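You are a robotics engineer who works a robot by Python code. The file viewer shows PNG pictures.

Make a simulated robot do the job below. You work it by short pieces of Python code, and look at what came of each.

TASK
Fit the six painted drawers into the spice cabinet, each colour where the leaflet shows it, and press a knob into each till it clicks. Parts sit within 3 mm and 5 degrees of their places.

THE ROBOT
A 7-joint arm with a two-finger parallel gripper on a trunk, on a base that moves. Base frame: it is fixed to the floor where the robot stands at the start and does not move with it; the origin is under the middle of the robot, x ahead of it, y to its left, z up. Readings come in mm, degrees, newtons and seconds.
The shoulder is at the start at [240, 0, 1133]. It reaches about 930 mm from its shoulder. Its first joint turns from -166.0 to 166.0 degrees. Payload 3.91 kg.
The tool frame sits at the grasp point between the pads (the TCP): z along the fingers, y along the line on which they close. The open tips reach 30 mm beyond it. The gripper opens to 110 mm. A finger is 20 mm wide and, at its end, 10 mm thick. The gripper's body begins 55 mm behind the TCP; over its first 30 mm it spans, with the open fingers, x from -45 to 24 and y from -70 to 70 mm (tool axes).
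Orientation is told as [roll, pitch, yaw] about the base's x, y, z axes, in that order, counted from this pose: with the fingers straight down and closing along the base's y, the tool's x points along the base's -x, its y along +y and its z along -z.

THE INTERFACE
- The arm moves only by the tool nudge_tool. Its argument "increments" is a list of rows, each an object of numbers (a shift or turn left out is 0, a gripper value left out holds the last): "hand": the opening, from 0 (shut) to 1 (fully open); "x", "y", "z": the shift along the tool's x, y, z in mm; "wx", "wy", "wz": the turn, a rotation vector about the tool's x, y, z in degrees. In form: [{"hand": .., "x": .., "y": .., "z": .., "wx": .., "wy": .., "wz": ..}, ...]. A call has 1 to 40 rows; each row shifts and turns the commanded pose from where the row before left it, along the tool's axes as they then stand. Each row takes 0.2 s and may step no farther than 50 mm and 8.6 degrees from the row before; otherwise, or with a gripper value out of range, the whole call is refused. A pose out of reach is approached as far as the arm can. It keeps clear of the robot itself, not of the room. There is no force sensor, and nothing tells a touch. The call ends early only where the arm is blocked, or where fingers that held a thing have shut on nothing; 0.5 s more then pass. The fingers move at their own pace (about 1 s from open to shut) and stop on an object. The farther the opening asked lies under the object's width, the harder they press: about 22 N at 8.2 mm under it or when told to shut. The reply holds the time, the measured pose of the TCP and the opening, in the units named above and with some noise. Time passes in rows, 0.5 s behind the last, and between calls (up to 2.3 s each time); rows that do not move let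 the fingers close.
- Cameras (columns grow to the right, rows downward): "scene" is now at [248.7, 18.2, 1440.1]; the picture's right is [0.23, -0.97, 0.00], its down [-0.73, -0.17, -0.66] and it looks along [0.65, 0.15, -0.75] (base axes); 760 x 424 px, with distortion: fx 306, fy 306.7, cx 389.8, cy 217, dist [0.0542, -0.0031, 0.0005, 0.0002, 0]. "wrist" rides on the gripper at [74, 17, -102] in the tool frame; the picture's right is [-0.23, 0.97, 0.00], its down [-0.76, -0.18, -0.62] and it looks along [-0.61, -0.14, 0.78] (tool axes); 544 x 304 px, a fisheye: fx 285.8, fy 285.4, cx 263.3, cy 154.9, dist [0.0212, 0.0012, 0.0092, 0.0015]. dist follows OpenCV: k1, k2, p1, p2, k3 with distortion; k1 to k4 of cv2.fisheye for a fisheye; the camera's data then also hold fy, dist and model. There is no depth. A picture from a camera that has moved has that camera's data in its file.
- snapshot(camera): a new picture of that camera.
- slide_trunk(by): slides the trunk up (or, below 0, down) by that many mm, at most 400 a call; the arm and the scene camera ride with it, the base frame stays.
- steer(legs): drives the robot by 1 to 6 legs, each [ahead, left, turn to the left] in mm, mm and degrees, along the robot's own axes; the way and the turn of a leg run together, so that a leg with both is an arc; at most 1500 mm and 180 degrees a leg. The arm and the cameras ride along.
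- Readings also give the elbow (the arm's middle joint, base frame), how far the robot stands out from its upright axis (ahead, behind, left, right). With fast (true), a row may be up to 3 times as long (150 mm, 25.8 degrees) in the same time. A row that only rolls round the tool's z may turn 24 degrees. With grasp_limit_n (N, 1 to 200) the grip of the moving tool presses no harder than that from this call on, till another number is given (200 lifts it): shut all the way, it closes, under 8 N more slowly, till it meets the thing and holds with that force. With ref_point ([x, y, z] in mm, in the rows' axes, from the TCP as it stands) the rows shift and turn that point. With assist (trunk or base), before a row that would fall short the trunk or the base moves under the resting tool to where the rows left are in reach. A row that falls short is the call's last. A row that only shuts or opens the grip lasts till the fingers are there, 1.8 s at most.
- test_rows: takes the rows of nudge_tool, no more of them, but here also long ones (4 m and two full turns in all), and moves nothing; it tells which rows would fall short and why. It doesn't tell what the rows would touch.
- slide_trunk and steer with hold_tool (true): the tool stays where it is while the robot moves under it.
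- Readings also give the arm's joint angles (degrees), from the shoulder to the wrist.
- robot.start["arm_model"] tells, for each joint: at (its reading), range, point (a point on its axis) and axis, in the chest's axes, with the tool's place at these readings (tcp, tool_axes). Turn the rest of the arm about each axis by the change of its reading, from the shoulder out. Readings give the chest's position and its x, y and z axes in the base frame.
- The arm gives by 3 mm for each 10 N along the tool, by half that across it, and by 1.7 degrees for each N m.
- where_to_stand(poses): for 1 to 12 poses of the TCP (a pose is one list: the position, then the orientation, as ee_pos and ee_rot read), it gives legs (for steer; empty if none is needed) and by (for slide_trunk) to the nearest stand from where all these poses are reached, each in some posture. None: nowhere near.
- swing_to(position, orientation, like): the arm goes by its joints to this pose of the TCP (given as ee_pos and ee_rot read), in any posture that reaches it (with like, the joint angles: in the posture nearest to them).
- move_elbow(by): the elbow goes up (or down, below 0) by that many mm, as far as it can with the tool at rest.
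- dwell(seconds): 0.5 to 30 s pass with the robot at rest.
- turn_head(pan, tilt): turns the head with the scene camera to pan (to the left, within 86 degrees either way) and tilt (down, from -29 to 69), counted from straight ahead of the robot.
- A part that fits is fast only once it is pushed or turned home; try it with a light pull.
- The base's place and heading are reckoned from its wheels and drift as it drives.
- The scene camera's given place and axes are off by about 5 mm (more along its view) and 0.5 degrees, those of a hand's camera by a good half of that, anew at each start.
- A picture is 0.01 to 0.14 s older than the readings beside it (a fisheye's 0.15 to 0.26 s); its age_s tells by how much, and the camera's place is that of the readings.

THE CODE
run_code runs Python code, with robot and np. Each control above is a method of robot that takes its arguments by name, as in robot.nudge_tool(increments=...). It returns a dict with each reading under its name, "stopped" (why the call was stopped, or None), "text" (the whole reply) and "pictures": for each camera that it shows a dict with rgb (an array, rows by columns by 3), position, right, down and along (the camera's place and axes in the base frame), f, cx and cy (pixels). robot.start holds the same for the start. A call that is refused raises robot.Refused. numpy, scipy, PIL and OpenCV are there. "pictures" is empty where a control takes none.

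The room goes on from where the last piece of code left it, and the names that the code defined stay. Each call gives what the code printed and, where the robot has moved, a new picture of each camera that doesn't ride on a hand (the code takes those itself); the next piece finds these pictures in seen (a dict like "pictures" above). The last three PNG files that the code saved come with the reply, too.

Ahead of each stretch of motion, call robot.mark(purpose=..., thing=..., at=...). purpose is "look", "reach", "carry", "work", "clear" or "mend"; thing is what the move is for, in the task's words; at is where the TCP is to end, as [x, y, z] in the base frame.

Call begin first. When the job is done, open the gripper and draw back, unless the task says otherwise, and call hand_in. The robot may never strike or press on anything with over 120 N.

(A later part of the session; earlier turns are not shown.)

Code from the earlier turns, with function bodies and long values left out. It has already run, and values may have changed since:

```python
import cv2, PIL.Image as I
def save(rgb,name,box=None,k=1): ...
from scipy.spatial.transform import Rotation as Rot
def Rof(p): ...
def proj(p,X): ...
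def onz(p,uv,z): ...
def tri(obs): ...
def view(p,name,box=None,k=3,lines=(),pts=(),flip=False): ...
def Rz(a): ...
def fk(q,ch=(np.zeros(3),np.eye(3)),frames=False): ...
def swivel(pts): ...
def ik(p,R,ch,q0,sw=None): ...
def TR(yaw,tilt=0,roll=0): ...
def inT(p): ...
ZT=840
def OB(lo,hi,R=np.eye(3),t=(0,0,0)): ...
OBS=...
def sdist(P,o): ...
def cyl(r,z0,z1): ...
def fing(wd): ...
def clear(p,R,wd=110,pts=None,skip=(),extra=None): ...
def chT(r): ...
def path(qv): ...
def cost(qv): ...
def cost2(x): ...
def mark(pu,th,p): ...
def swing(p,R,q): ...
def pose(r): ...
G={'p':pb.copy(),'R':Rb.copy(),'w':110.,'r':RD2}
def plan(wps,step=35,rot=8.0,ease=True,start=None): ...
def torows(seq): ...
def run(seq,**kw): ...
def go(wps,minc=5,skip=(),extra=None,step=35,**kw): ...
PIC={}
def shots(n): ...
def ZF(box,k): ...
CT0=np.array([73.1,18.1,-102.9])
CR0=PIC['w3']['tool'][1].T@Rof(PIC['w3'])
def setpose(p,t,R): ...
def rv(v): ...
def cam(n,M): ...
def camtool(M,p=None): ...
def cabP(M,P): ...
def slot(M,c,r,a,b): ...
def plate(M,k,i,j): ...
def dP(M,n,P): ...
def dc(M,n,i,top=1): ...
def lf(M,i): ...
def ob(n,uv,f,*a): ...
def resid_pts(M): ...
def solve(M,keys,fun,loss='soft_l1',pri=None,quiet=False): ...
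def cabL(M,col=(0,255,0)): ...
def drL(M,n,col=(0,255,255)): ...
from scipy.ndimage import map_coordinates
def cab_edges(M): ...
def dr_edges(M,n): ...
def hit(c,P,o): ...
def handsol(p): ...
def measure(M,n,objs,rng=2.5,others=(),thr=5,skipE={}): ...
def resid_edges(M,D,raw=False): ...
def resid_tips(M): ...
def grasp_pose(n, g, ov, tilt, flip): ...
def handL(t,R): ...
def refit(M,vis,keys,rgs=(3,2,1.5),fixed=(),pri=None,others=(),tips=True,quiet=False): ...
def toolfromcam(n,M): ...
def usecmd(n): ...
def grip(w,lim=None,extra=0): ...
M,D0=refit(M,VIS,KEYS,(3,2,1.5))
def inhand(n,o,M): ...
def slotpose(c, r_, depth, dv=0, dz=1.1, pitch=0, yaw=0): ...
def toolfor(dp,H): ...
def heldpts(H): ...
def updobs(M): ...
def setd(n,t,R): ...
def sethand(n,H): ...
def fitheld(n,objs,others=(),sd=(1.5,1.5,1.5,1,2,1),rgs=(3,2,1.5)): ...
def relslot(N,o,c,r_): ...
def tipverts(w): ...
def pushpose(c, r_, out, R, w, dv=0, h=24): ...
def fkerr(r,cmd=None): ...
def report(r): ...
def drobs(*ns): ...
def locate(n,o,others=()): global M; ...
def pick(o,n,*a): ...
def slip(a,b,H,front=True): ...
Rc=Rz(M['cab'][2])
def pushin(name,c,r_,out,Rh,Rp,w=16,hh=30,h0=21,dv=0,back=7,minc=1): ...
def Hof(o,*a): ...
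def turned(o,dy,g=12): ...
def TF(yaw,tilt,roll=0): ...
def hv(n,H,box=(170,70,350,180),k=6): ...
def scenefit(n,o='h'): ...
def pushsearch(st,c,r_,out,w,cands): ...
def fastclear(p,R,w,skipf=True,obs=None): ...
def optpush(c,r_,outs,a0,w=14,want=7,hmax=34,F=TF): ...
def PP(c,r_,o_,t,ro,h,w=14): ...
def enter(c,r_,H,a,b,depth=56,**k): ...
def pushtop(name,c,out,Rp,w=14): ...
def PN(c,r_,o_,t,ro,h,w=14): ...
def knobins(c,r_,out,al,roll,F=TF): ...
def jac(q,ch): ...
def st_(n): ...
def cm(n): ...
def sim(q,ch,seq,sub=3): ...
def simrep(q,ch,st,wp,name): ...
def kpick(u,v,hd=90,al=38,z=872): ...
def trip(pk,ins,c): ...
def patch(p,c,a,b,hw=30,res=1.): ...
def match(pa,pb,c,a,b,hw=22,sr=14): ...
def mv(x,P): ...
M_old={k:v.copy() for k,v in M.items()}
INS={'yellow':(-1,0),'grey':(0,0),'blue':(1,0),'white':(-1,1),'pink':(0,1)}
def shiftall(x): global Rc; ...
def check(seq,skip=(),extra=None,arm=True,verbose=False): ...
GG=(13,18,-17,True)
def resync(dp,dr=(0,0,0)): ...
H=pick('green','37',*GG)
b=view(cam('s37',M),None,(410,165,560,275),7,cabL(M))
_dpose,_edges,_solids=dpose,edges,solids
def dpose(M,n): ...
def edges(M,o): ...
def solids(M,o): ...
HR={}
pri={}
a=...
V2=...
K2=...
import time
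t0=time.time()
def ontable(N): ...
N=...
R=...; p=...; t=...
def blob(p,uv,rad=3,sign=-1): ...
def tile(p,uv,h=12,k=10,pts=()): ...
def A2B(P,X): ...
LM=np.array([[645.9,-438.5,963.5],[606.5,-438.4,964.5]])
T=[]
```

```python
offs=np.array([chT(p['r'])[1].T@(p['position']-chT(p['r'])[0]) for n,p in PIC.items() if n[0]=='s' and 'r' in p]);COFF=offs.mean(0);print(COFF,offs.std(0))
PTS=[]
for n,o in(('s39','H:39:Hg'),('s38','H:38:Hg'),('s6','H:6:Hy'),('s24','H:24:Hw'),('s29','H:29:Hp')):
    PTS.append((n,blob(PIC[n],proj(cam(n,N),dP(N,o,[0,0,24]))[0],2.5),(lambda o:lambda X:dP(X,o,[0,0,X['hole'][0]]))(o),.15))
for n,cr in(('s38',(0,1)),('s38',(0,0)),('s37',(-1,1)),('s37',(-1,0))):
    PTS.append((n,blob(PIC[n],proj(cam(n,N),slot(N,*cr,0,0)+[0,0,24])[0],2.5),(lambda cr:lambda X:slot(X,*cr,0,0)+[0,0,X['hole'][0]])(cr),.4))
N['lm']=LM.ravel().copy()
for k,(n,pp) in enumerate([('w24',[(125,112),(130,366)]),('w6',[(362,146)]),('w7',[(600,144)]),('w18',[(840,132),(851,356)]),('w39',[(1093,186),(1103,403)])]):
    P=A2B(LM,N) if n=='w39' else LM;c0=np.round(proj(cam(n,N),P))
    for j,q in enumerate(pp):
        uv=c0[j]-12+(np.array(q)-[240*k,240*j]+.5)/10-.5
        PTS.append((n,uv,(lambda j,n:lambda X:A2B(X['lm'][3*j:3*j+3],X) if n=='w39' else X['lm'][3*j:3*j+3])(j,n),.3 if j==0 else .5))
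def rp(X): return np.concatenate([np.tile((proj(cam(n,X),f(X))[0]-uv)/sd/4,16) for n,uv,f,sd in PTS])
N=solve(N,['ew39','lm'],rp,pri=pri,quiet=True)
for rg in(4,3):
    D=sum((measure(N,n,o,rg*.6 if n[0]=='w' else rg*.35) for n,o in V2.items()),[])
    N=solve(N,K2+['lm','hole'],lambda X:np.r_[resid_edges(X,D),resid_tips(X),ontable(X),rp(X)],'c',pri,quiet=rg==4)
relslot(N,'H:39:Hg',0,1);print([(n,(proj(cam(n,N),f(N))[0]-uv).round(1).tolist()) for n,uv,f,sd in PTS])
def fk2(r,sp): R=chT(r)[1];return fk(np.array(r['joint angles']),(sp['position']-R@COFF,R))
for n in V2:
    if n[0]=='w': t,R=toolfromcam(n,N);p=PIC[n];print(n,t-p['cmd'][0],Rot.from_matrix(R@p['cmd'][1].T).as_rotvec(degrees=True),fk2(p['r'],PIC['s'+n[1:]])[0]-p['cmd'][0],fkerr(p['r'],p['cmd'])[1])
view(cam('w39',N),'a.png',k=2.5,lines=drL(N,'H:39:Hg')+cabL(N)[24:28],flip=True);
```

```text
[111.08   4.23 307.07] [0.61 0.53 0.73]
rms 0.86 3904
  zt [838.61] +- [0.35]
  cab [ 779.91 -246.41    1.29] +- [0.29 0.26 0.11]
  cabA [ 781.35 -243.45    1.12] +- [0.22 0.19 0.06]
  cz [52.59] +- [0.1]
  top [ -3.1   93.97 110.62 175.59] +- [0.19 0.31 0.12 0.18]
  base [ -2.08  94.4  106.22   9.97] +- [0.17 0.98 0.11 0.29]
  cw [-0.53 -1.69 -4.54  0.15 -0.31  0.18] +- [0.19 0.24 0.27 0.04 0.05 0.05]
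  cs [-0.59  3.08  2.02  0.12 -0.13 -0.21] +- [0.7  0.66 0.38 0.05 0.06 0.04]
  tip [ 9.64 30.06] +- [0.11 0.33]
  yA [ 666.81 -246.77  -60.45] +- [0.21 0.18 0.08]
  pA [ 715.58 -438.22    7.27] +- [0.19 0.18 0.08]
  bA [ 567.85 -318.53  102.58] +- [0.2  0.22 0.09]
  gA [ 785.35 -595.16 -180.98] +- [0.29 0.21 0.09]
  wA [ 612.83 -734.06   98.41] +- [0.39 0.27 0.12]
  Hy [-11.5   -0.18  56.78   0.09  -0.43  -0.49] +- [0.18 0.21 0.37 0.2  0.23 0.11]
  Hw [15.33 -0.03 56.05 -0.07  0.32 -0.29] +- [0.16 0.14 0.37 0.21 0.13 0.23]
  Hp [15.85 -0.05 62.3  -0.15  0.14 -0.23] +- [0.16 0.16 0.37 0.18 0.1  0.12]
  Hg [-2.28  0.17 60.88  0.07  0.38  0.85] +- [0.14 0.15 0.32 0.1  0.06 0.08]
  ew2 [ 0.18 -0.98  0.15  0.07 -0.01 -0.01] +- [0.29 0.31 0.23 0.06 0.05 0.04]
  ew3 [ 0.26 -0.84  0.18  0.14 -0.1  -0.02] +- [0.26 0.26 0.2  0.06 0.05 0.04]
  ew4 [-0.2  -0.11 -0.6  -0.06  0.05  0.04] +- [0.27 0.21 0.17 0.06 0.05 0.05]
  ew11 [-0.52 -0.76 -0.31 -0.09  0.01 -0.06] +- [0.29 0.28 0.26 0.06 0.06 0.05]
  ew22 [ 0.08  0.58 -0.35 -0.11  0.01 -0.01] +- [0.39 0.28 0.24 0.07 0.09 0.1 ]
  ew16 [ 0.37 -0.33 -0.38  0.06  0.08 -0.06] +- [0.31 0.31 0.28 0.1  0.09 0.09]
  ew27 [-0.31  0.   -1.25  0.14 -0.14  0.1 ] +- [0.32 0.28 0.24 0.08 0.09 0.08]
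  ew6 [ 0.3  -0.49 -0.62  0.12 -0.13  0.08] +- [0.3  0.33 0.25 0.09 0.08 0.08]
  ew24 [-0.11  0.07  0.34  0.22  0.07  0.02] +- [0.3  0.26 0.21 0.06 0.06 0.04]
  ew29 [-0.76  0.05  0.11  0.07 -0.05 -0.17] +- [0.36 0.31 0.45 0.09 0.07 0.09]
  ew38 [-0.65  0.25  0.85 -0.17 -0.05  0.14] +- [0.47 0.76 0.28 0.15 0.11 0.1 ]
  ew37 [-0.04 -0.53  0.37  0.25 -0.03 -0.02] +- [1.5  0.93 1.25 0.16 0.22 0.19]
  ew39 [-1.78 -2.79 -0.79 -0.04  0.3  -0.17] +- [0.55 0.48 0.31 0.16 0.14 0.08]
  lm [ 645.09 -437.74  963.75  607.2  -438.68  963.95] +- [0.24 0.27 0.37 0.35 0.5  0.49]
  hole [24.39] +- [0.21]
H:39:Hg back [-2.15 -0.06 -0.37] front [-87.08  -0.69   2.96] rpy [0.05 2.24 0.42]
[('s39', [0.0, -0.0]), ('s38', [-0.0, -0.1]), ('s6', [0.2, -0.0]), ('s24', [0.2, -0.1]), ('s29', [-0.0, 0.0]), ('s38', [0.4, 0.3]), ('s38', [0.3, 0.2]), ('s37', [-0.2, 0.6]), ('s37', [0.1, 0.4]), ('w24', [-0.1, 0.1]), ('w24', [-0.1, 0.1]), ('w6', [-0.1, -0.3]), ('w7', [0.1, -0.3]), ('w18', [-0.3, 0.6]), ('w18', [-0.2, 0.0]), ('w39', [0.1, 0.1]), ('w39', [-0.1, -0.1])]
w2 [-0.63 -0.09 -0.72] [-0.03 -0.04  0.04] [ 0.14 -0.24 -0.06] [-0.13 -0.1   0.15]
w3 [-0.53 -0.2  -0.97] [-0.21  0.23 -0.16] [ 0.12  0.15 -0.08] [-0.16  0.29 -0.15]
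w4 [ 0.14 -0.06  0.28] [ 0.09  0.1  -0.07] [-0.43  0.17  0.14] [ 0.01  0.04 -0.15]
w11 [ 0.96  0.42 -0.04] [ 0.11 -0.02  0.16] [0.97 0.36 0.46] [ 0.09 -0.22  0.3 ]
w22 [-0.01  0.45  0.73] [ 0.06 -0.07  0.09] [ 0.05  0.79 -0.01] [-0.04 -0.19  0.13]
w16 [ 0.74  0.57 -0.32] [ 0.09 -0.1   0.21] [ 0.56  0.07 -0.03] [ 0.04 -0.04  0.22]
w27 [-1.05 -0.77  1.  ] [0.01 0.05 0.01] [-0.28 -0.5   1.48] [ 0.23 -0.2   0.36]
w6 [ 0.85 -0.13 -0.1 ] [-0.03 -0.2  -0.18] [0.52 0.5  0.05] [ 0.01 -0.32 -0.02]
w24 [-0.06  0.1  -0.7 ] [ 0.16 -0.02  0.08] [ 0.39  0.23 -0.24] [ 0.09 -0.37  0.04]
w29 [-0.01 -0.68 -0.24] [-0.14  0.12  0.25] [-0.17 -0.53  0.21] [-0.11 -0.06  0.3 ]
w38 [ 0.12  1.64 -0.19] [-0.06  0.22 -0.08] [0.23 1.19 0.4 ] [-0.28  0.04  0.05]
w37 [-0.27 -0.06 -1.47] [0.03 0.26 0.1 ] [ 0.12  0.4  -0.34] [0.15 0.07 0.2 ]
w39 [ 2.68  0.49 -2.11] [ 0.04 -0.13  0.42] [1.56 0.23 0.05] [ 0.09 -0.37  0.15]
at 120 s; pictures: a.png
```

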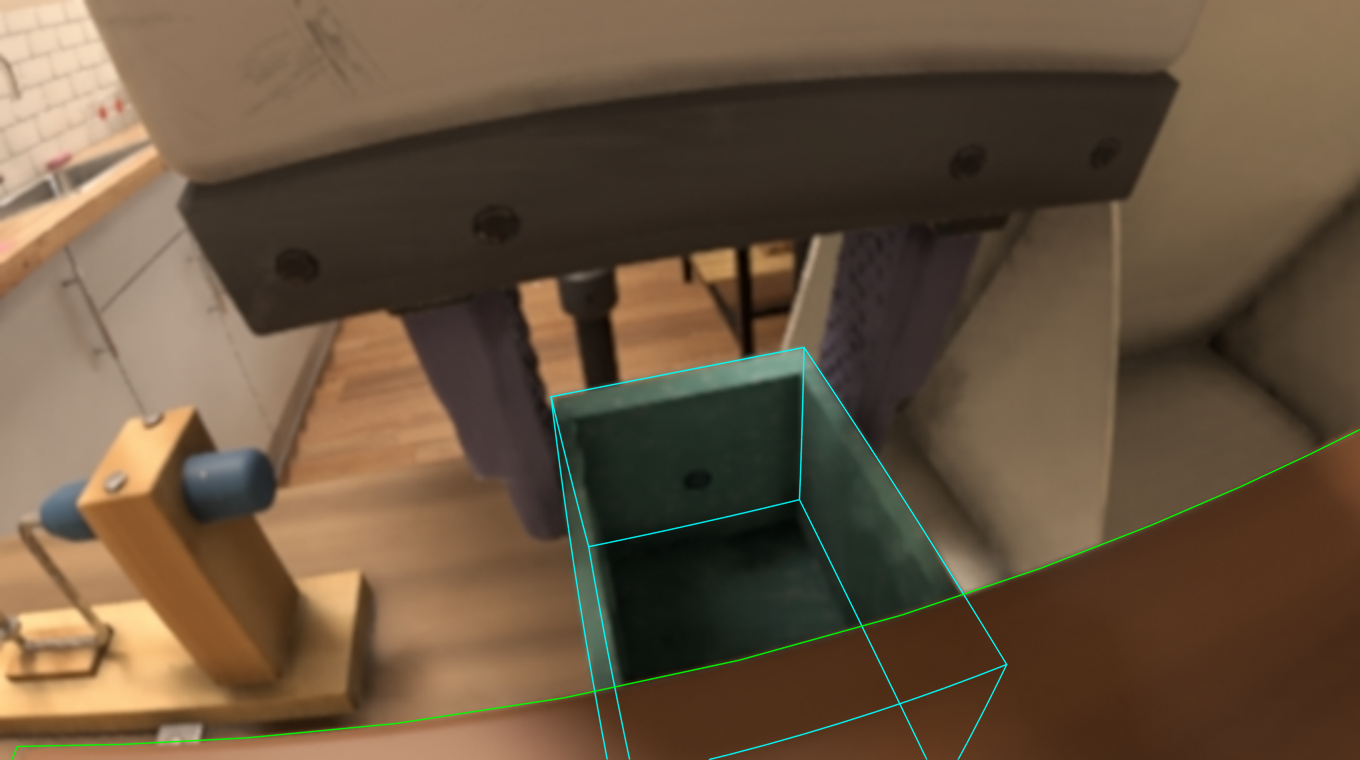

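```python
def cabP(M,P): c=M['cab'];return np.array(P,float)@Rz(c[2]).T+[c[0],c[1],M['zt'][0]+(c[3] if len(c)>3 else 0)]
def A2B(P,X): return (np.array(P)-[*X['cabA'][:2],0])@Rz(X['cab'][2]-X['cabA'][2]).T+[*X['cab'][:2],X['cab'][3]]
def ontable(N): t,S=dpose(N,'H:37:Hg');return np.r_[(t[2]-N['zt'][0]-N['cab'][3])/.2,S[2,:2]/.003]
N['cab']=np.r_[N['cab'][:3],1.]
def usefk(n):
    p=PIC['w'+n];t,R,_=fk2(p['r'],PIC['s'+n]);u_,_,v_=np.linalg.svd(R);R=Rot.from_matrix([u_@v_,p['tool'][1]]).mean().as_matrix();PIC['w'+n]=setpose(p,t+R@CT0,R@CR0);PIC['w'+n]['fk']=(t,R)
for n in('37','38','39'): usefk(n);N['ew'+n]=np.zeros(6);pri['ew'+n]=(np.zeros(6),np.array([.6,.6,.6,.15,.15,.15]))
N=solve(N,K2+['lm','hole'],lambda X:np.r_[resid_edges(X,D),resid_tips(X),ontable(X),rp(X)],'s',pri,quiet=True)
D=sum((measure(N,n,o,1.8 if n[0]=='w' else 1) for n,o in V2.items()),[])
N=solve(N,K2+['lm','hole'],lambda X:np.r_[resid_edges(X,D),resid_tips(X),ontable(X),rp(X)],'c',pri,quiet=True)
print({k:N[k] for k in('cab','cabA','zt','cw','Hg','ew37','ew38','ew39')});relslot(N,'H:39:Hg',0,1)
t,R=toolfromcam('w39',N);print(t-G['p'],Rot.from_matrix(R@G['R'].T).as_rotvec(degrees=True))
leafA=M_old['leaf'];M=N;M['leaf']=leafA.copy();M['leaf'][:2]=A2B([*leafA[:2],0],M)[:2];M['leaf'][2]+=M['cab'][2]-M['cabA'][2];M['leaf'][5]+=M['cab'][3];shiftall([0,0,0])
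resync(.7*(t-G['p']));H=inhand('w39','H:39:Hg',M)
p1,R1=toolfor(slotpose(1,1,-6.5,pitch=2),H);print(p1,G['p'])
go([(*toolfor(slotpose(0,1,-6.5,dv=5,pitch=2),H),None,6),(p1,R1)],minc=2,extra=heldpts(H),step=18);shots('40');usefk('40')
view(cam('w40',M),'a.png',k=2.5,lines=drL(M,'H:40:Hg')+cabL(M)[24:28],flip=True);
```

```text
{'cab': array([ 779.19, -246.18,    1.29,    0.93]), 'cabA': array([ 781.31, -243.45,    1.14]), 'zt': array([838.62]), 'cw': array([-0.58, -1.74, -4.51,  0.14, -0.29,  0.16]), 'Hg': array([-2.3 ,  0.15, 60.93,  0.11,  0.39,  0.89]), 'ew37': array([-0.  , -0.03,  0.02,  0.09, -0.02, -0.02]), 'ew38': array([ 0.31,  0.51,  0.59, -0.2 , -0.04,  0.06]), 'ew39': array([-0.81, -1.11,  0.14, -0.05,  0.16, -0.08])}
H:39:Hg back [-1.88 -0.25  0.05] front [-86.82  -0.8    3.11] rpy [0.13 2.06 0.37]
[ 2.06  0.52 -0.89] [ 0.09 -0.33  0.33]
[ 707.99 -182.07 1010.94] [ 713.47 -248.64 1010.23]
6 rows; clearance [(2.8, 0, 'held', 'cab'), (6.5, 4, 'bump', 'leaf'), (10.0, 1, 'held', 'lid'), (26.4, 5, 'wr', 'leaf'), (27.8, 4, 'body', 'leaf')] q [  67.  106.  -94.  115.  116.  -93. -135.] sw 75
stopped None | p [ 707.1 -182.1 1011. ] err [-0.9 -0.   0.1] [ 0.13 -0.01  0.19] fk [-0.49 -0.6   1.85] [ 0.14 -0.06  0.21] w 56.0 q [  67.  101.  -91.  115.  114.  -97. -133.] elbow [ 503. -421. 1233.] cz 1164.3
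at 121 s; pictures: scene, a.png
```

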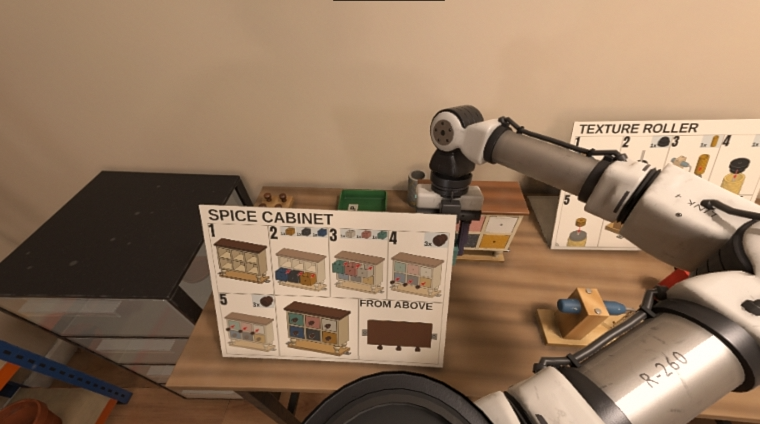

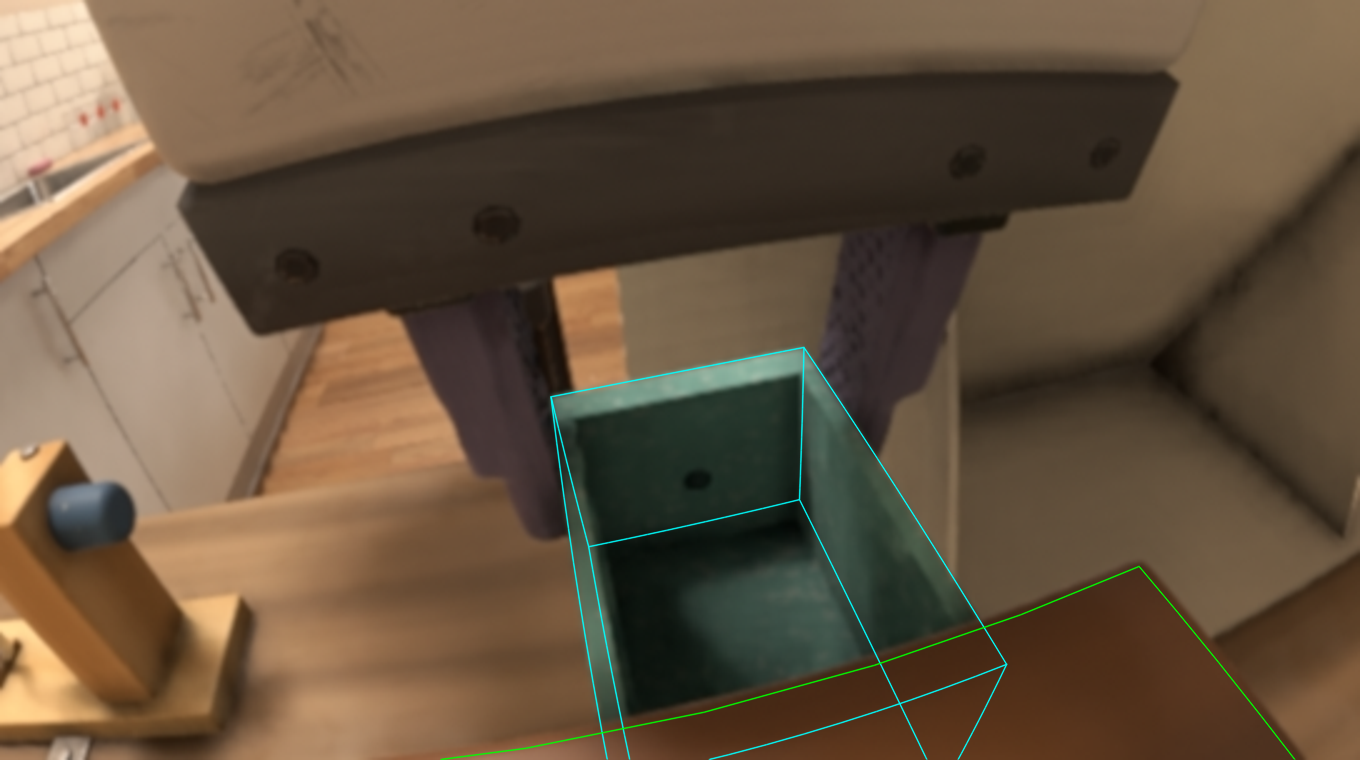

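```python
def fkerr(r,cmd=None):
    cmd=cmd or (G['p'],G['R']);t,R,_=fk2(r,inT(robot.snapshot(camera='scene')['pictures']['scene']));return t-cmd[0],Rot.from_matrix(R@cmd[1].T).as_rotvec(degrees=True)
print(fkerr(G['r']))
go([(*toolfor(slotpose(1,1,-3,dv=0,dz=.9,pitch=.7),H),None,3),toolfor(slotpose(1,1,5,dv=0,dz=.9,pitch=0),H)],minc=None,step=4);shots('41');usefk('41');slip('40','41',H,False)
view(cam('w41',M),'a.png',k=2,lines=drL(M,'H:41:Hg')+cabL(M)[24:28],flip=True);
```

```text
(array([-0.09, -0.43,  0.38]), array([ 0.14, -0.06,  0.21]))
stopped None | p [ 717.9 -182.2 1006.9] err [ 0.4 -0.4 -1.6] [-0.28 -0.31  0.01] fk [ 0.03 -0.72  0.1 ] [-0.27 -0.36  0.1 ] w 56.0 q [  67.  101.  -91.  114.  111.  -96. -133.] elbow [ 505. -421. 1230.] cz 1164.3
slip px [-0.05  0.01] 0.99
at 123 s; pictures: scene, a.png
```

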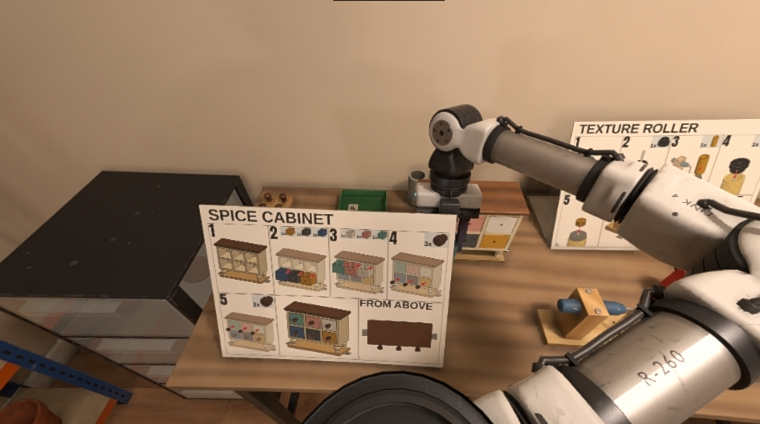

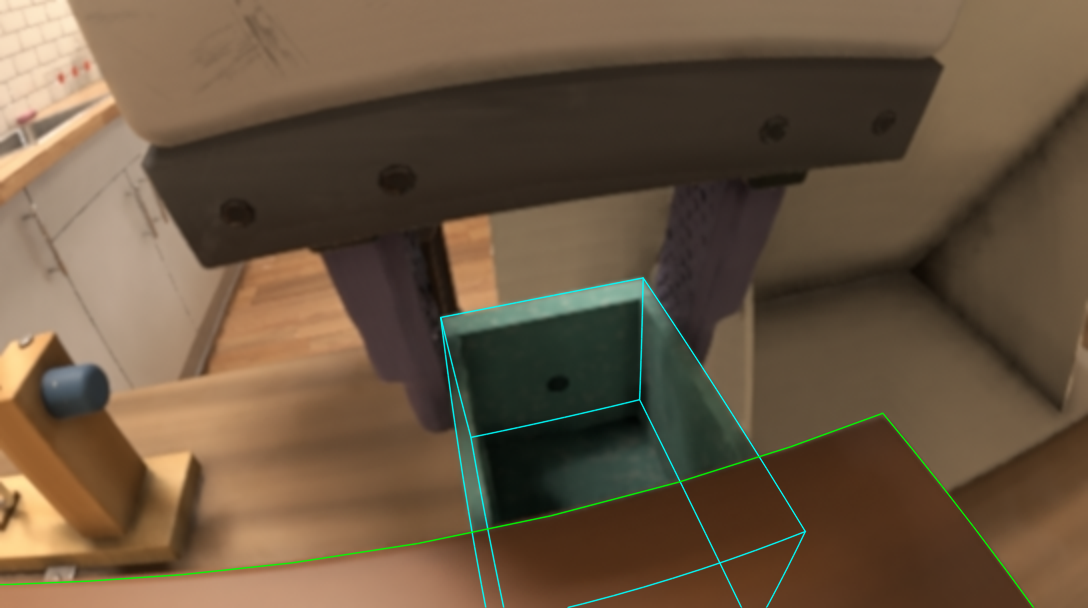

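```python
go([toolfor(slotpose(1,1,41,dv=.3,dz=1.2,pitch=-1.5),H)],minc=2.5,step=12)
for o_,t_ in((54,-11),(46,-7),(35,-2),(22,4),(10,9),(3,12),(-2.5,14)): print(o_,t_,clear(*PP(1,1,o_,t_,0,25),14,skip=[('fing','cab')])[:3])
```

```text
4 rows; clearance [(7.1, 3, 'fing', 'lid'), (10.6, 3, 'fing', 'cab'), (18.1, 0, 'bump', 'leaf'), (36.7, 0, 'wr', 'leaf'), (38.8, 3, 'body', 'cab')] q [  63.  103.  -93.  108.  112.  -94. -136.] sw 77
stopped None | p [ 750.  -181.4 1008.3] err [-1.9 -0.6  1.2] [-0.11 -0.01  0.15] fk [-1.1  -0.63  0.44] [-0.08  0.03  0.08] w 56.0 q [  63.  101.  -92.  108.  110.  -96. -136.] elbow [ 526. -410. 1228.] cz 1163.7
54 -11 [(7.4, 'bump', 'leaf'), (22.5, 'wr', 'leaf'), (28.5, 'body', 'leaf')]
46 -7 [(8.1, 'bump', 'leaf'), (20.5, 'wr', 'leaf'), (28.0, 'body', 'leaf')]
35 -2 [(8.7, 'bump', 'leaf'), (20.3, 'wr', 'leaf'), (28.1, 'fing', 'lid')]
22 4 [(12.2, 'bump', 'leaf'), (16.6, 'wr', 'leaf'), (18.8, 'fing', 'lid')]
10 9 [(9.8, 'fing', 'lid'), (15.7, 'bump', 'leaf'), (15.7, 'wr', 'leaf')]
3 12 [(4.5, 'fing', 'lid'), (15.2, 'wr', 'leaf'), (18.8, 'bump', 'leaf')]
-2.5 14 [(0.8, 'fing', 'lid'), (15.6, 'wr', 'leaf'), (21.7, 'bump', 'leaf')]
at 124 s; pictures: scene
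```

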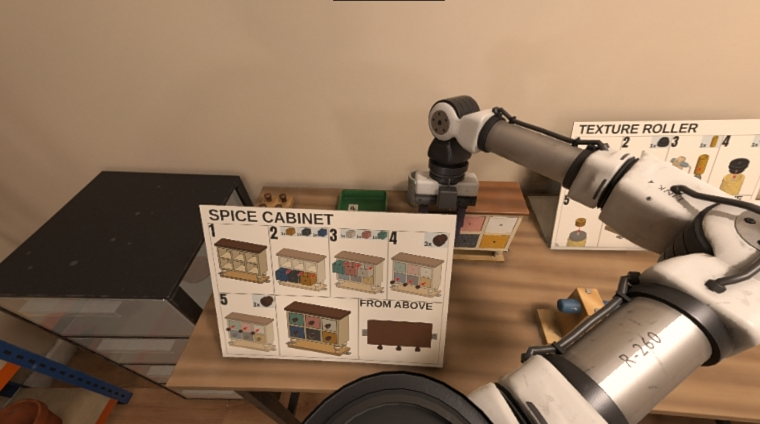

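```python
mark('work','green drawer',PP(1,1,0,15,0,25)[0]);grip(68)
go([(*PP(1,1,55,-12,0,30),68,14)],minc=4);grip(14)
if abs(G['r']['grip_width']-14)<2:
    go([(*PP(1,1,46,-7,0,29),None,6),PP(1,1,35,-2,0,26),PP(1,1,22,4,0,25),PP(1,1,10,10,0,25),PP(1,1,3,14,0,25)],minc=2,step=10)
    e0=fkerr(G['r'])[0]
    if abs(e0[0])<2: go([PP(1,1,-3,16,0,25)],minc=None,step=3);print('gave',fkerr(G['r'])[0]-e0)
shots('42');usefk('42');INS['green']=(1,1);shiftall([0,0,0])
a=view(cam('w37',M),None,(340,10,510,190),5,flip=True);b=view(cam('w36',M),None,(310,0,460,180),5,flip=True);save(np.hstack([a,b]),'a.png')
```

```text
stopped None | p [ 751.4 -181.5 1004.7] err [-0.5 -0.7 -2.4] [-0.11 -0.01  0.15] fk [-0.32 -0.38 -0.4 ] [ 0.01 -0.04  0.07] w 68.1 q [  63.  100.  -92.  108.  110.  -96. -136.] elbow [ 528. -409. 1228.] cz 1163.6
4 rows; clearance [(8.0, 3, 'bump', 'leaf'), (13.1, 0, 'fing', 'lid'), (16.3, 0, 'fing', 'cab'), (23.7, 3, 'wr', 'leaf'), (28.5, 3, 'body', 'leaf')] q [  69.  103.  -91.  117.  109.  -92. -134.] sw 79
stopped None | p [ 717.2 -182.5 1005. ] err [-1.  -0.7 -0.4] [ 0.11 -0.3   0.19] fk [-0.33 -0.67  0.12] [-0.05 -0.26  0.32] w 68.1 q [  69.  101.  -90.  117.  108.  -93. -134.] elbow [ 492. -427. 1229.] cz 1164.0
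stopped None | p [ 717.6 -182.1 1005. ] err [-0.6 -0.3 -0.4] [ 0.11 -0.3   0.19] fk [ 0.24 -0.25  0.26] [-0.06 -0.28  0.22] w 14.1 q [  69.  101.  -90.  117.  108.  -93. -133.] elbow [ 496. -427. 1232.] cz 1164.0
6 rows; clearance [(2.7, 5, 'fing', 'cab'), (5.7, 5, 'fing', 'lid'), (6.3, 1, 'bump', 'leaf'), (10.2, 5, 'wr', 'leaf'), (27.5, 1, 'body', 'leaf')] q [  75.   99.  -88.  127.   87.  -77. -128.] sw 83
stopped None | p [ 757.9 -182.8 1001.1] err [-0.1 -1.9 -0.5] [ 0.2  -0.1  -0.04] fk [ 0.25 -0.08 -0.42] [ 0.23 -0.11  0.02] w 14.1 q [  75.   98.  -88.  127.   87.  -78. -128.] elbow [ 460. -444. 1220.] cz 1164.2
stopped None | p [ 760.9 -181.3 1001.1] err [-2.2 -0.6  0.1] [ 0.   -0.2   0.01] fk [-1.44 -0.31  0.54] [-0.02 -0.28 -0.03] w 14.1 q [  76.   98.  -88.  128.   84.  -76. -127.] elbow [ 453. -444. 1215.] cz 1162.9
gave [-1.69 -0.22  0.96]
at 129 s; pictures: scene, a.png
```

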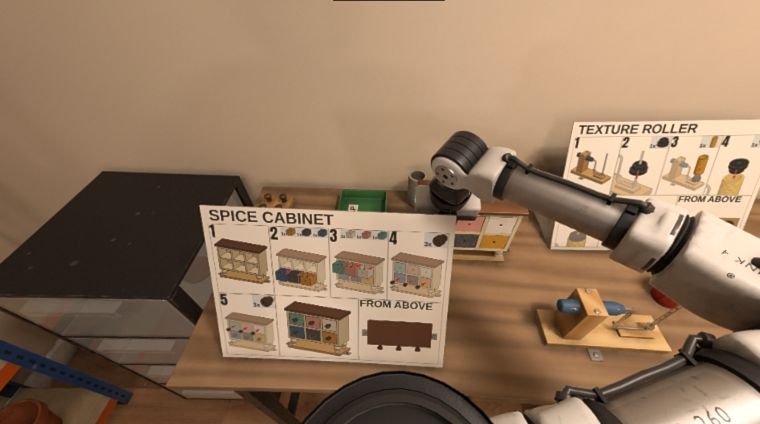

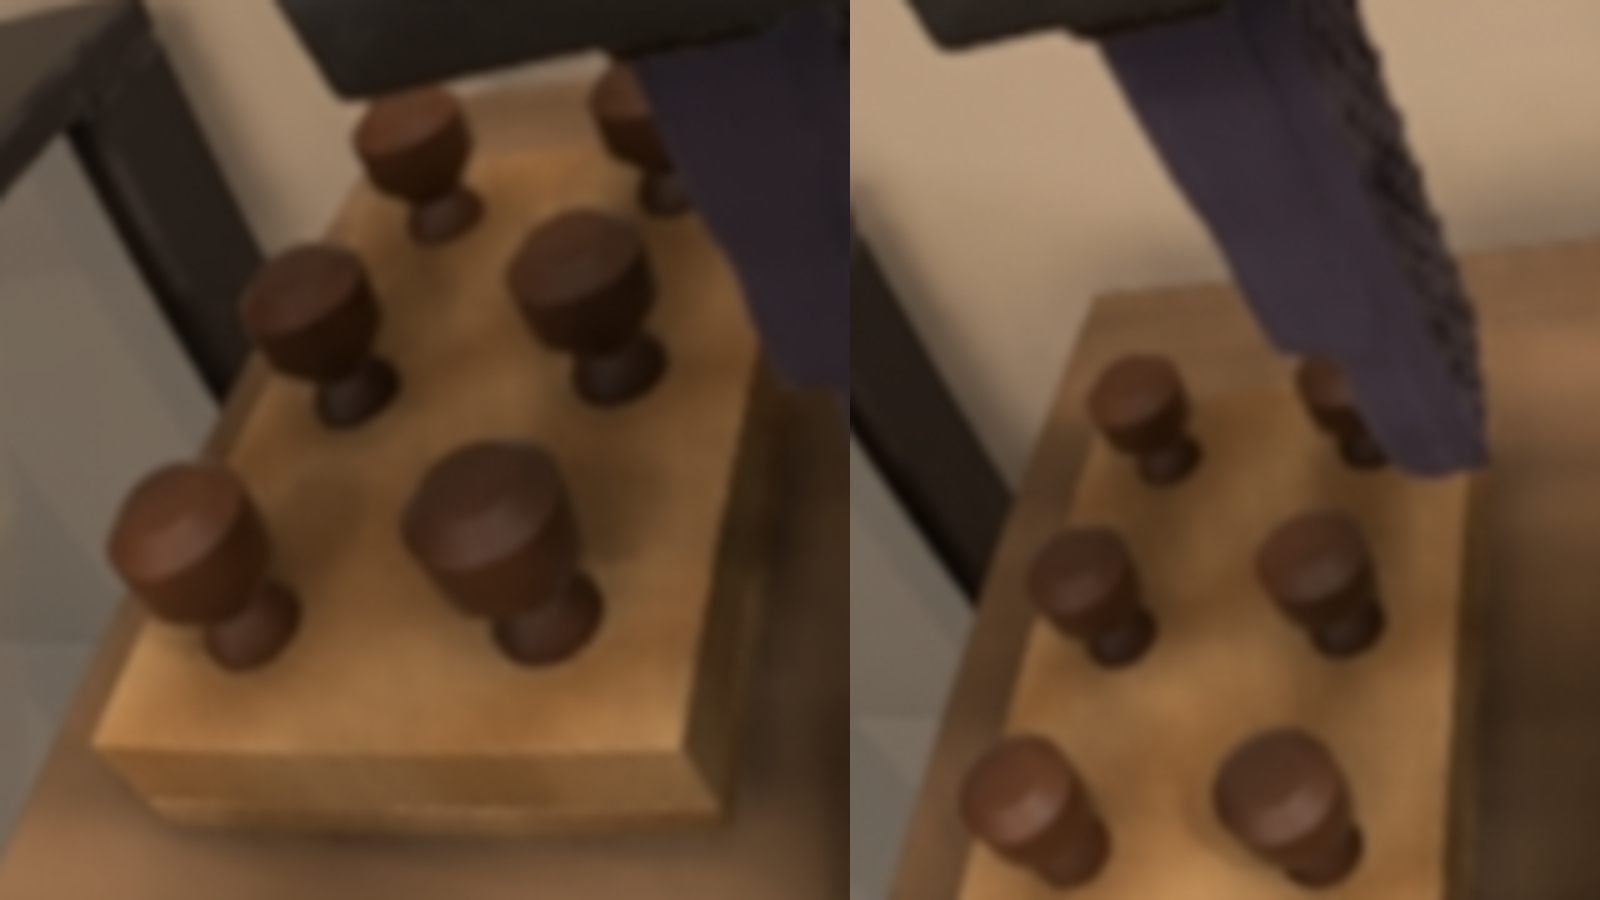

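```python
usefk('36');usefk('34')
fa=ZF((340,10,510,190),5);fb0=ZF((310,0,460,180),5);fb=lambda u,v:fb0(u-850,v)
c37,c36=cam('w37',M),cam('w36',M)
for n,a,b in[('footR0',(547,615),(1318,850)),('footL0',(252,625),(1068,852)),('footR1',(618,372),(1347,628)),('footL1',(357,393),(1120,637)),('footL2',(446,216),(1168,462)),('headR0',(483,502),(1276,786)),('headL0',(180,522),(1018,791)),('headR1',(578,260),(1310,555)),('headL1',(304,292),(1078,570)),('headL2',(408,125),(1135,391)),('rackFR',(683,750),None)]:
    if b: print(n,*tri([(c37,fa(*a)),(c36,fb(*b))]))
print(onz(c37,[fa(725,826)],839.5))
# profile: (height above foot underside, radius)
def prof(k): return np.array([[0,k[0]],[1.2,k[0]],[k[2]*.6,k[1]+.6],[k[2],k[1]],[k[2]+.45*(k[4]-k[2]),k[3]*.78],[k[4],k[3]],[k[5],k[3]],[k[5]+.65*(k[6]-k[5]),k[3]*.68],[k[6],.5]])
def knobmask(p,base,ax,k,box,ss=4,peg=None):
    pr=prof(k)
    if peg is not None: pr=np.r_[[[-peg[0],peg[2]],[-peg[0]+peg[3],peg[1]],[0,peg[1]]],pr]
    e1=np.cross(ax,[.3,.9,.1]);e1/=np.linalg.norm(e1);e2=np.cross(ax,e1);a=np.linspace(0,2*np.pi,40,endpoint=False);C=np.cos(a)[:,None]*e1+np.sin(a)[:,None]*e2
    U=((proj(p,(base+pr[:,0,None,None]*ax+pr[:,1,None,None]*C).reshape(-1,3))-box[:2]+.5)*ss-.5).reshape(len(pr),40,2)
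    m=np.zeros(((box[3]-box[1])*ss,(box[2]-box[0])*ss),'uint8')
    for i in range(len(pr)-1): cv2.fillConvexPoly(m,cv2.convexHull((np.r_[U[i],U[i+1]]*64).round().astype(np.int32)),255,cv2.LINE_8,6)
    return m
def kview(p,knobs,k,box,ss=5,peg=None,pts=(),lines=(),gam=1):
    q=dict(p);q['rgb']=(255*(p['rgb']/255.)**gam).astype('uint8');im=view(q,None,box,ss,lines,pts)
    for b,ax in knobs: cv2.drawContours(im,cv2.findContours(knobmask(p,b,ax,k,box,ss,peg),cv2.RETR_LIST,cv2.CHAIN_APPROX_NONE)[0],-1,(0,255,0),1)
    return im[::-1,::-1].copy()
```

```text
footR0 [857.1  229.6  857.88] [array([ 0.1, -0.1]), array([-0.1,  0.1])]
footL0 [856.58 272.25 857.05] [array([ 0.2, -0.1]), array([-0.1,  0.1])]
footR1 [898.72 230.58 857.31] [array([-0.3,  0.1]), array([ 0.3, -0.1])]
footL1 [898.68 273.03 857.02] [array([-0.,  0.]), array([ 0., -0.])]
footL2 [938.87 272.69 858.44] [array([ 0.1, -0.1]), array([-0.1,  0.1])]
headR0 [857.86 229.67 876.03] [array([-0.1,  0.1]), array([ 0.1, -0. ])]
headL0 [856.77 271.54 875.58] [array([-0.,  0.]), array([ 0., -0.])]
headR1 [901.19 231.41 874.34] [array([ 0.2, -0.1]), array([-0.2,  0.1])]
headL1 [899.11 272.98 875.25] [array([-0.1,  0.1]), array([ 0.1, -0.1])]
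headL2 [942.48 274.63 874.13] [array([-0.2,  0.1]), array([ 0.1, -0.1])]
[[840.42 211.46 839.5 ]]
at 129 s; pictures: none, as the robot has not moved
```

```python
from scipy.spatial import cKDTree
def fullprof(k,peg): return prof(k) if peg is None else np.r_[[[-peg[0],peg[2]],[-peg[0]+peg[3],peg[1]],[0,peg[1]]],prof(k)]
def ksurf(base,ax,k,peg,S):
    pr=fullprof(k,peg);h=np.interp(S[:,0],np.arange(len(pr)),pr[:,0]);r_=np.interp(S[:,0],np.arange(len(pr)),pr[:,1])
    e1=np.cross(ax,[.3,.9,.1]);e1/=np.linalg.norm(e1);e2=np.cross(ax,e1);return base+h[:,None]*ax+r_[:,None]*(np.cos(S[:,1:2])*e1+np.sin(S[:,1:2])*e2)
def kmeasure(p,base,ax,k,peg,rng,occ=(),thr=6):
    c=proj(p,base+ax*6)[0].round().astype(int);box=(c[0]-60,c[1]-60,c[0]+60,c[1]+60);ss=5;m=knobmask(p,base,ax,k,box,ss,peg)
    ct=max(cv2.findContours(m,cv2.RETR_EXTERNAL,cv2.CHAIN_APPROX_NONE)[0],key=len)[::7,0];b=cv2.GaussianBlur(m.astype('f'),(0,0),4);gy,gx=np.gradient(b)
    nr=-np.c_[gx[ct[:,1],ct[:,0]],gy[ct[:,1],ct[:,0]]];nr/=np.linalg.norm(nr,axis=1)[:,None]+1e-9
    n_=len(fullprof(k,peg));S=np.stack(np.meshgrid(np.linspace(0,n_-1,(n_-1)*8+1),np.linspace(0,2*np.pi,120,endpoint=False)),-1).reshape(-1,2);P=ksurf(base,ax,k,peg,S);U=proj(p,P)
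    ix=cKDTree(U).query((ct+.5)/ss-.5+box[:2]+nr*.8)[1];img=((p['rgb']/255.)**2.2).astype('f');sc=np.arange(-rng-.75,rng+.76,.25);rec=[]
    vis=~np.any([hit(p['position'],P[ix],o) for o in occ],0) if len(occ) else np.ones(len(ix),bool)
    for j,i in enumerate(ix):
        if not vis[j] or U[i].min()<4 or U[i][0]>539 or U[i][1]>299: continue
        Q=U[i]+sc[:,None,None]*nr[j]+np.linspace(-.8,.8,3)[None,:,None]*nr[j][::-1]*[1,-1]
        pr=cv2.remap(img,Q[...,0].astype('f'),Q[...,1].astype('f'),cv2.INTER_CUBIC).mean(1).clip(1e-5);gr=np.linalg.norm(pr[6:]-pr[:-6],axis=1);s2=sc[3:-3]
        pk=[q for q in range(1,len(gr)-1) if gr[q]>=gr[q-1] and gr[q]>gr[q+1]]
        if not pk: continue
        q=max(pk,key=lambda q:gr[q]*np.exp(-(s2[q]/rng)**2));st=np.linalg.norm(pr[q+6]**(1/2.2)-pr[q]**(1/2.2))*255
        if st<thr: continue
        d=s2[q]+.125*(gr[q-1]-gr[q+1])/(gr[q-1]-2*gr[q]+gr[q+1]);rec.append([*S[i],*(U[i]+d*nr[j]),*nr[j],1/np.hypot(.3,6/st)])
    return np.array(rec).reshape(-1,7)
def kres(p,base,ax,k,peg,rec): return ((proj(p,ksurf(base,ax,k,peg,rec[:,:2]))-rec[:,2:4])*rec[:,4:6]).sum(1)*rec[:,6]
ez=np.array([0,0,1.])
KN={'R0':[857,229.6],'L0':[856.7,272],'R1':[899,230.8],'L1':[898.8,273],'R2':[941,232],'L2':[940.8,274]}
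K={'k':np.array([6.2,3.6,5,8.4,14,17,20.5]),'kz':np.array([856.5]),**{n:np.array(v,float) for n,v in KN.items()}}
KV=[(cam(n,M),kn) for n in('w36','w37') for kn in KN]
for rg in(3,2,1.5):
    RE=[kmeasure(p,np.r_[K[n],K['kz']],ez,K['k'],None,rg,handsol(p)) for p,n in KV]
    K=solve(K,list(K),lambda X:np.concatenate([kres(p,np.r_[X[n],X['kz']],ez,X['k'],None,rc) for (p,n),rc in zip(KV,RE) if len(rc)]),'c',quiet=rg>1.5)
kk=[(np.r_[K[n],K['kz']],ez) for n in KN]
save(np.hstack([kview(c37,kk,K['k'],(340,10,510,190)),kview(c36,kk,K['k'],(310,0,460,180))]),'a.png')
```

```text
rms 1.07 476
  k [ 6.96  9.73  6.84  9.31 13.12 20.45 21.49] +- [ 0.27  0.06  0.39  0.03  0.66  0.25 50.  ]
  kz [856.16] +- [0.26]
  R0 [857.84 230.03] +- [0.12 0.1 ]
  L0 [856.87 272.18] +- [0.11 0.14]
  R1 [899.8  230.97] +- [0.16 0.1 ]
  L1 [898.81 273.03] +- [0.15 0.13]
  R2 [940.7  232.77] +- [46.54 18.29]
  L2 [941.04 273.93] +- [0.18 0.13]
at 129 s; pictures: a.png
```

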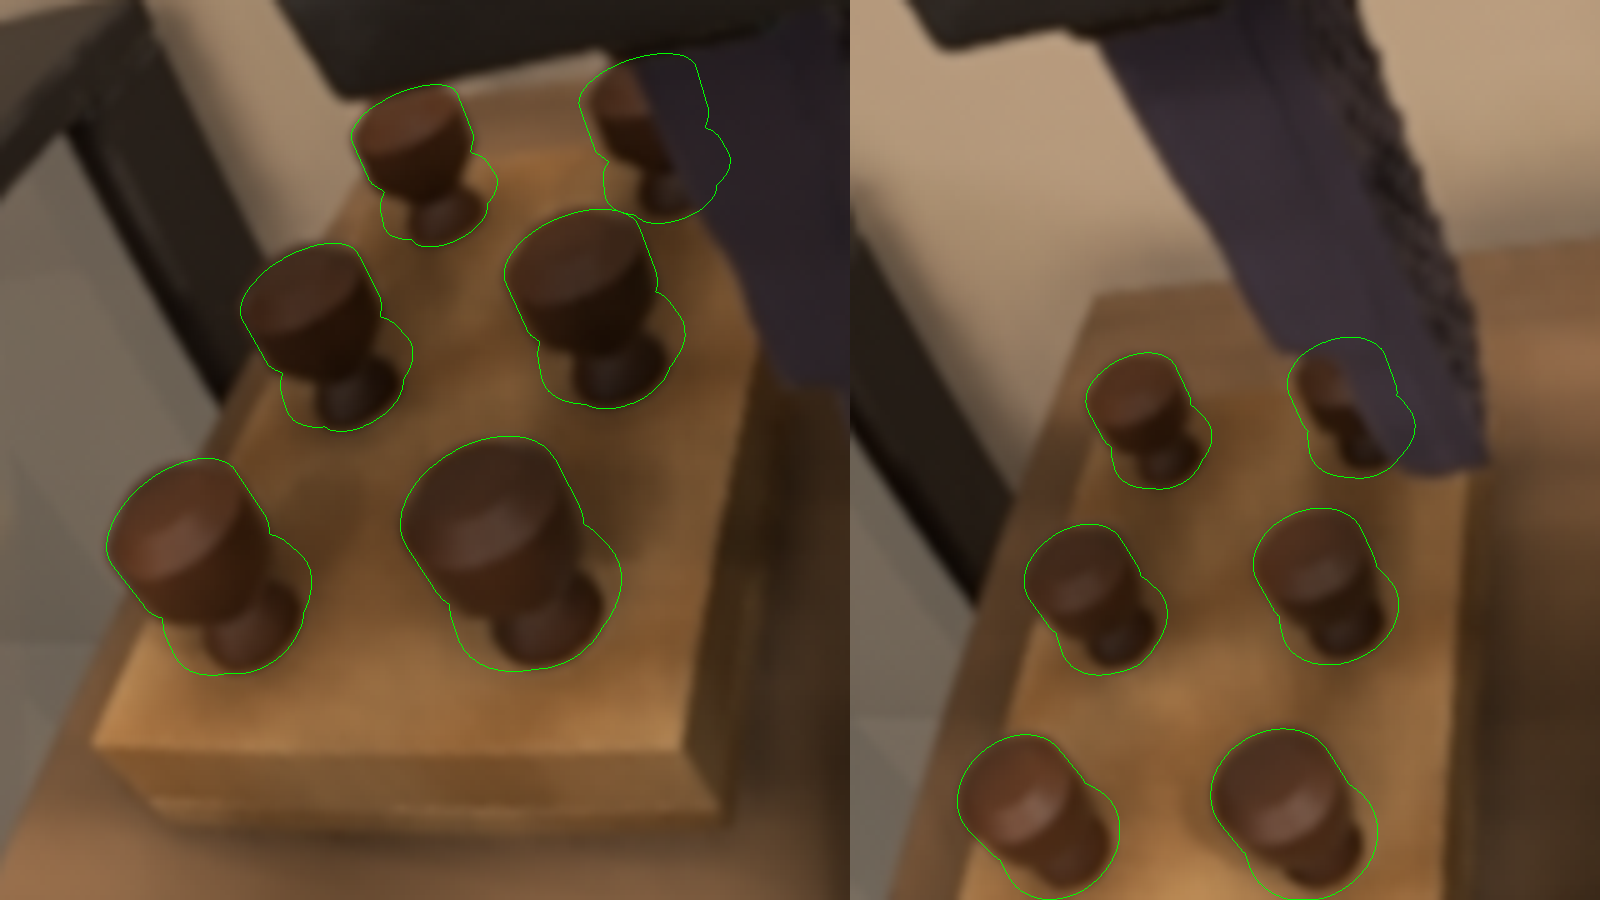

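```python
def prof(k): return np.array([[0,k[0]],[1.2,k[0]],[k[2]*.6,k[1]+.6],[k[2],k[1]],[k[2]+.45*(k[4]-k[2]),k[7]*.8],[k[4],k[7]],[k[5],k[3]],[k[5]+.65*(k[6]-k[5]),k[3]*.68],[k[6],.5]])
K['k']=np.array([6.6,4.,5.5,9.4,13,19,22.5,8.7]);KP={'k':(K['k'].copy(),np.array([.5,.5,1,.5,1,1,1,.5]))};K['R2']=K['R1']*2-K['R0']
OBS['rack']=OB((838,210,ZT),(962,295,856.5))
AL=38
def kpick(n,hd=91.3,hz=16.5,d=23): R=TR(hd,AL);return np.r_[K[n],K['kz'][0]+hz]-R[:,2]*d,R
pk=kpick('R0');print(pk[0],clear(*pk,32)[:4])
mark('reach','knob',pk[0])
go([(G['p']+[-10,0,10],Rc@TF(0,5),14,15),((757,-165,1065),TF(-8,0),32),((805,-70,1080),TF(-45,15)),((845,70,1040),TR(102,32)),(pk[0]+[0,-35,105],pk[1])],skip=[('fing','cab')],minc=1)
def elbow_up(sw=56):
    r=G['r'];ch=chT(r);q=np.array(r['joint angles']);q2,_=ik(G['p'],G['R'],ch,q,sw);dz=min(fk(q2,ch)[2][3][2],1278)-fk(q,ch)[2][3][2]
    if dz>15: r=robot.move_elbow(by=float(dz));report(r)
    print('swivel',swivel(fk(np.array(r['joint angles']),chT(r))[2]))
elbow_up();check(plan([(pk[0]+[0,-20,32],pk[1]),pk]))
```

```text
[858.16 215.87 890.78] [(4.5, 'fing', 'rack'), (21.0, 'fing', 'table'), (28.2, 'cam', 'tray'), (62.9, 'cam', 'table')]
20 rows; clearance [(-11.1, 19, 'fore', 'leaf'), (5.6, 0, 'fing', 'lid'), (9.5, 19, 'upper', 'leaf'), (14.1, 0, 'wr', 'leaf'), (15.4, 1, 'bump', 'leaf')] q [ 29.  86. -87.  91. 106. -60. -33.] sw 95
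Traceback (most recent call last):
  File "code79", line 9, in <module>
    go([(G['p']+[-10,0,10],Rc@TF(0,5),14,15),((757,-165,1065),TF(-8,0),32),((805,-70,1080),TF(-45,15)),((845,70,1040),TR(102,32)),(pk[0]+[0,-35,105],pk[1])],skip=[('fing','cab')],minc=1)
    ~~^^^^^^^^^^^^^^^^^^^^^^^^^^^^^^^^^^^^^^^^^^^^^^^^^^^^^^^^^^^^^^^^^^^^^^^^^^^^^^^^^^^^^^^^^^^^^^^^^^^^^^^^^^^^^^^^^^^^^^^^^^^^^^^^^^^^^^^^^^^^^^^^^^^^^^^^^^^^^^^^^^^^^^^^^^^^^^^^^^^^
  File "code14", line 51, in go
    if minc is not None and check(seq,skip,extra)<minc: raise RuntimeError('clearance')
                                                        ^^^^^^^^^^^^^^^^^^^^^^^^^^^^^^^
RuntimeError: clearance
at 129 s; pictures: none, as the robot has not moved
```

```python
go([(G['p']+[-10,0,10],Rc@TF(0,5),14,15),((757,-165,1065),TF(-8,0),32),((810,-60,1080),TF(-45,15)),((855,90,1055),TR(100,33)),(pk[0]+[8,-50,138],pk[1])],skip=[('fing','cab')],minc=5)
elbow_up();check(plan([(pk[0]+[0,-20,32],pk[1]),pk]),skip=[('fing','rack')])
```

```text
19 rows; clearance [(5.7, 0, 'fing', 'lid'), (7.2, 18, 'fore', 'leaf'), (14.1, 0, 'wr', 'leaf'), (15.5, 1, 'bump', 'leaf'), (23.4, 18, 'upper', 'leaf')] q [ 30.  88. -84.  90. 108. -64. -34.] sw 96
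stopped None | p [ 863.7  166.5 1030.7] err [-2.5  0.7  1.9] [ 0.11 -0.31 -0.05] fk [-0.76 -0.09  1.14] [ 0.06 -0.34 -0.15] w 32.2 q [ 30.  88. -83.  91. 107. -64. -34.] elbow [ 661. -257. 1146.] cz 1158.7
Traceback (most recent call last):
  File "code80", line 3, in <module>
    elbow_up();check(plan([(pk[0]+[0,-20,32],pk[1]),pk]),skip=[('fing','rack')])
    ^^^^^^^^
NameError: name 'elbow_up' is not defined
at 134 s; pictures: scene
```

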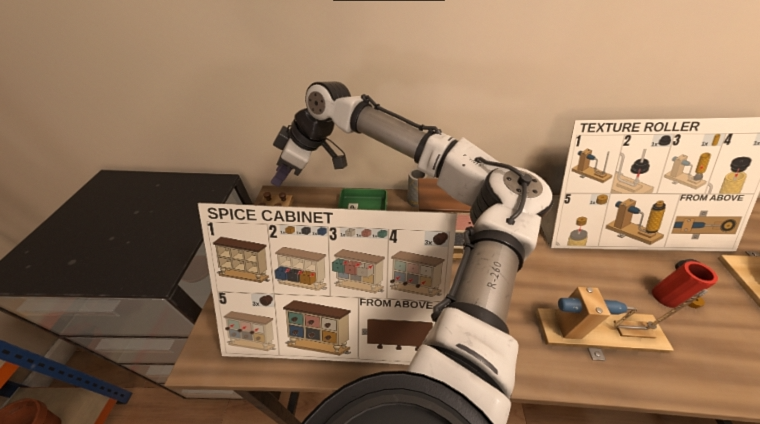

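```python
def elbow_up(sw=56):
    r=G['r'];ch=chT(r);q=np.array(r['joint angles']);q2,_=ik(G['p'],G['R'],ch,q,sw);dz=min(fk(q2,ch)[2][3][2],1300)-fk(q,ch)[2][3][2]
    if dz>15: r=robot.move_elbow(by=float(dz));report(r)
    print('swivel',swivel(fk(np.array(r['joint angles']),chT(r))[2]))
elbow_up();check(plan([(pk[0]+[0,-20,32],pk[1]),pk]),skip=[('fing','rack')])
shots('43');usefk('43')
def leafcheck(n):
    a_=(lf(M,1)-lf(M,0))/423;b_=(lf(M,3)-lf(M,0))/M['leaf'][3];print('leaflet shift',[m and m[3] for m in(match(cam('s38',M),cam('s'+n,M),lf(M,0)+a_*x+b_*y,a_,b_) for x,y in((180,250),(380,250),(290,50)))])
leafcheck('43')
```

```text
stopped None | p [ 863.6  166.1 1030.6] err [-2.6  0.3  1.8] [ 0.11 -0.47  0.03] fk [-1.65 -0.45  0.6 ] [-0.   -0.43  0.03] w 32.2 q [  26.  115. -112.   91.  149.  -42.  -55.] elbow [ 644. -223. 1303.] cz 1161.5
swivel 57.281278041914035
6 rows; clearance [(18.3, 5, 'fore', 'leaf'), (21.0, 5, 'fing', 'table'), (28.2, 5, 'cam', 'tray'), (29.3, 5, 'upper', 'leaf'), (62.9, 5, 'cam', 'table')] q [  19.   97. -115.   86.  130.  -35.  -48.] sw 66
leaflet shift [(np.float64(-0.2), np.float64(0.3)), (np.float64(-0.3), np.float64(0.1)), (np.float64(-0.3), np.float64(0.1))]
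at 135 s; pictures: scene
```

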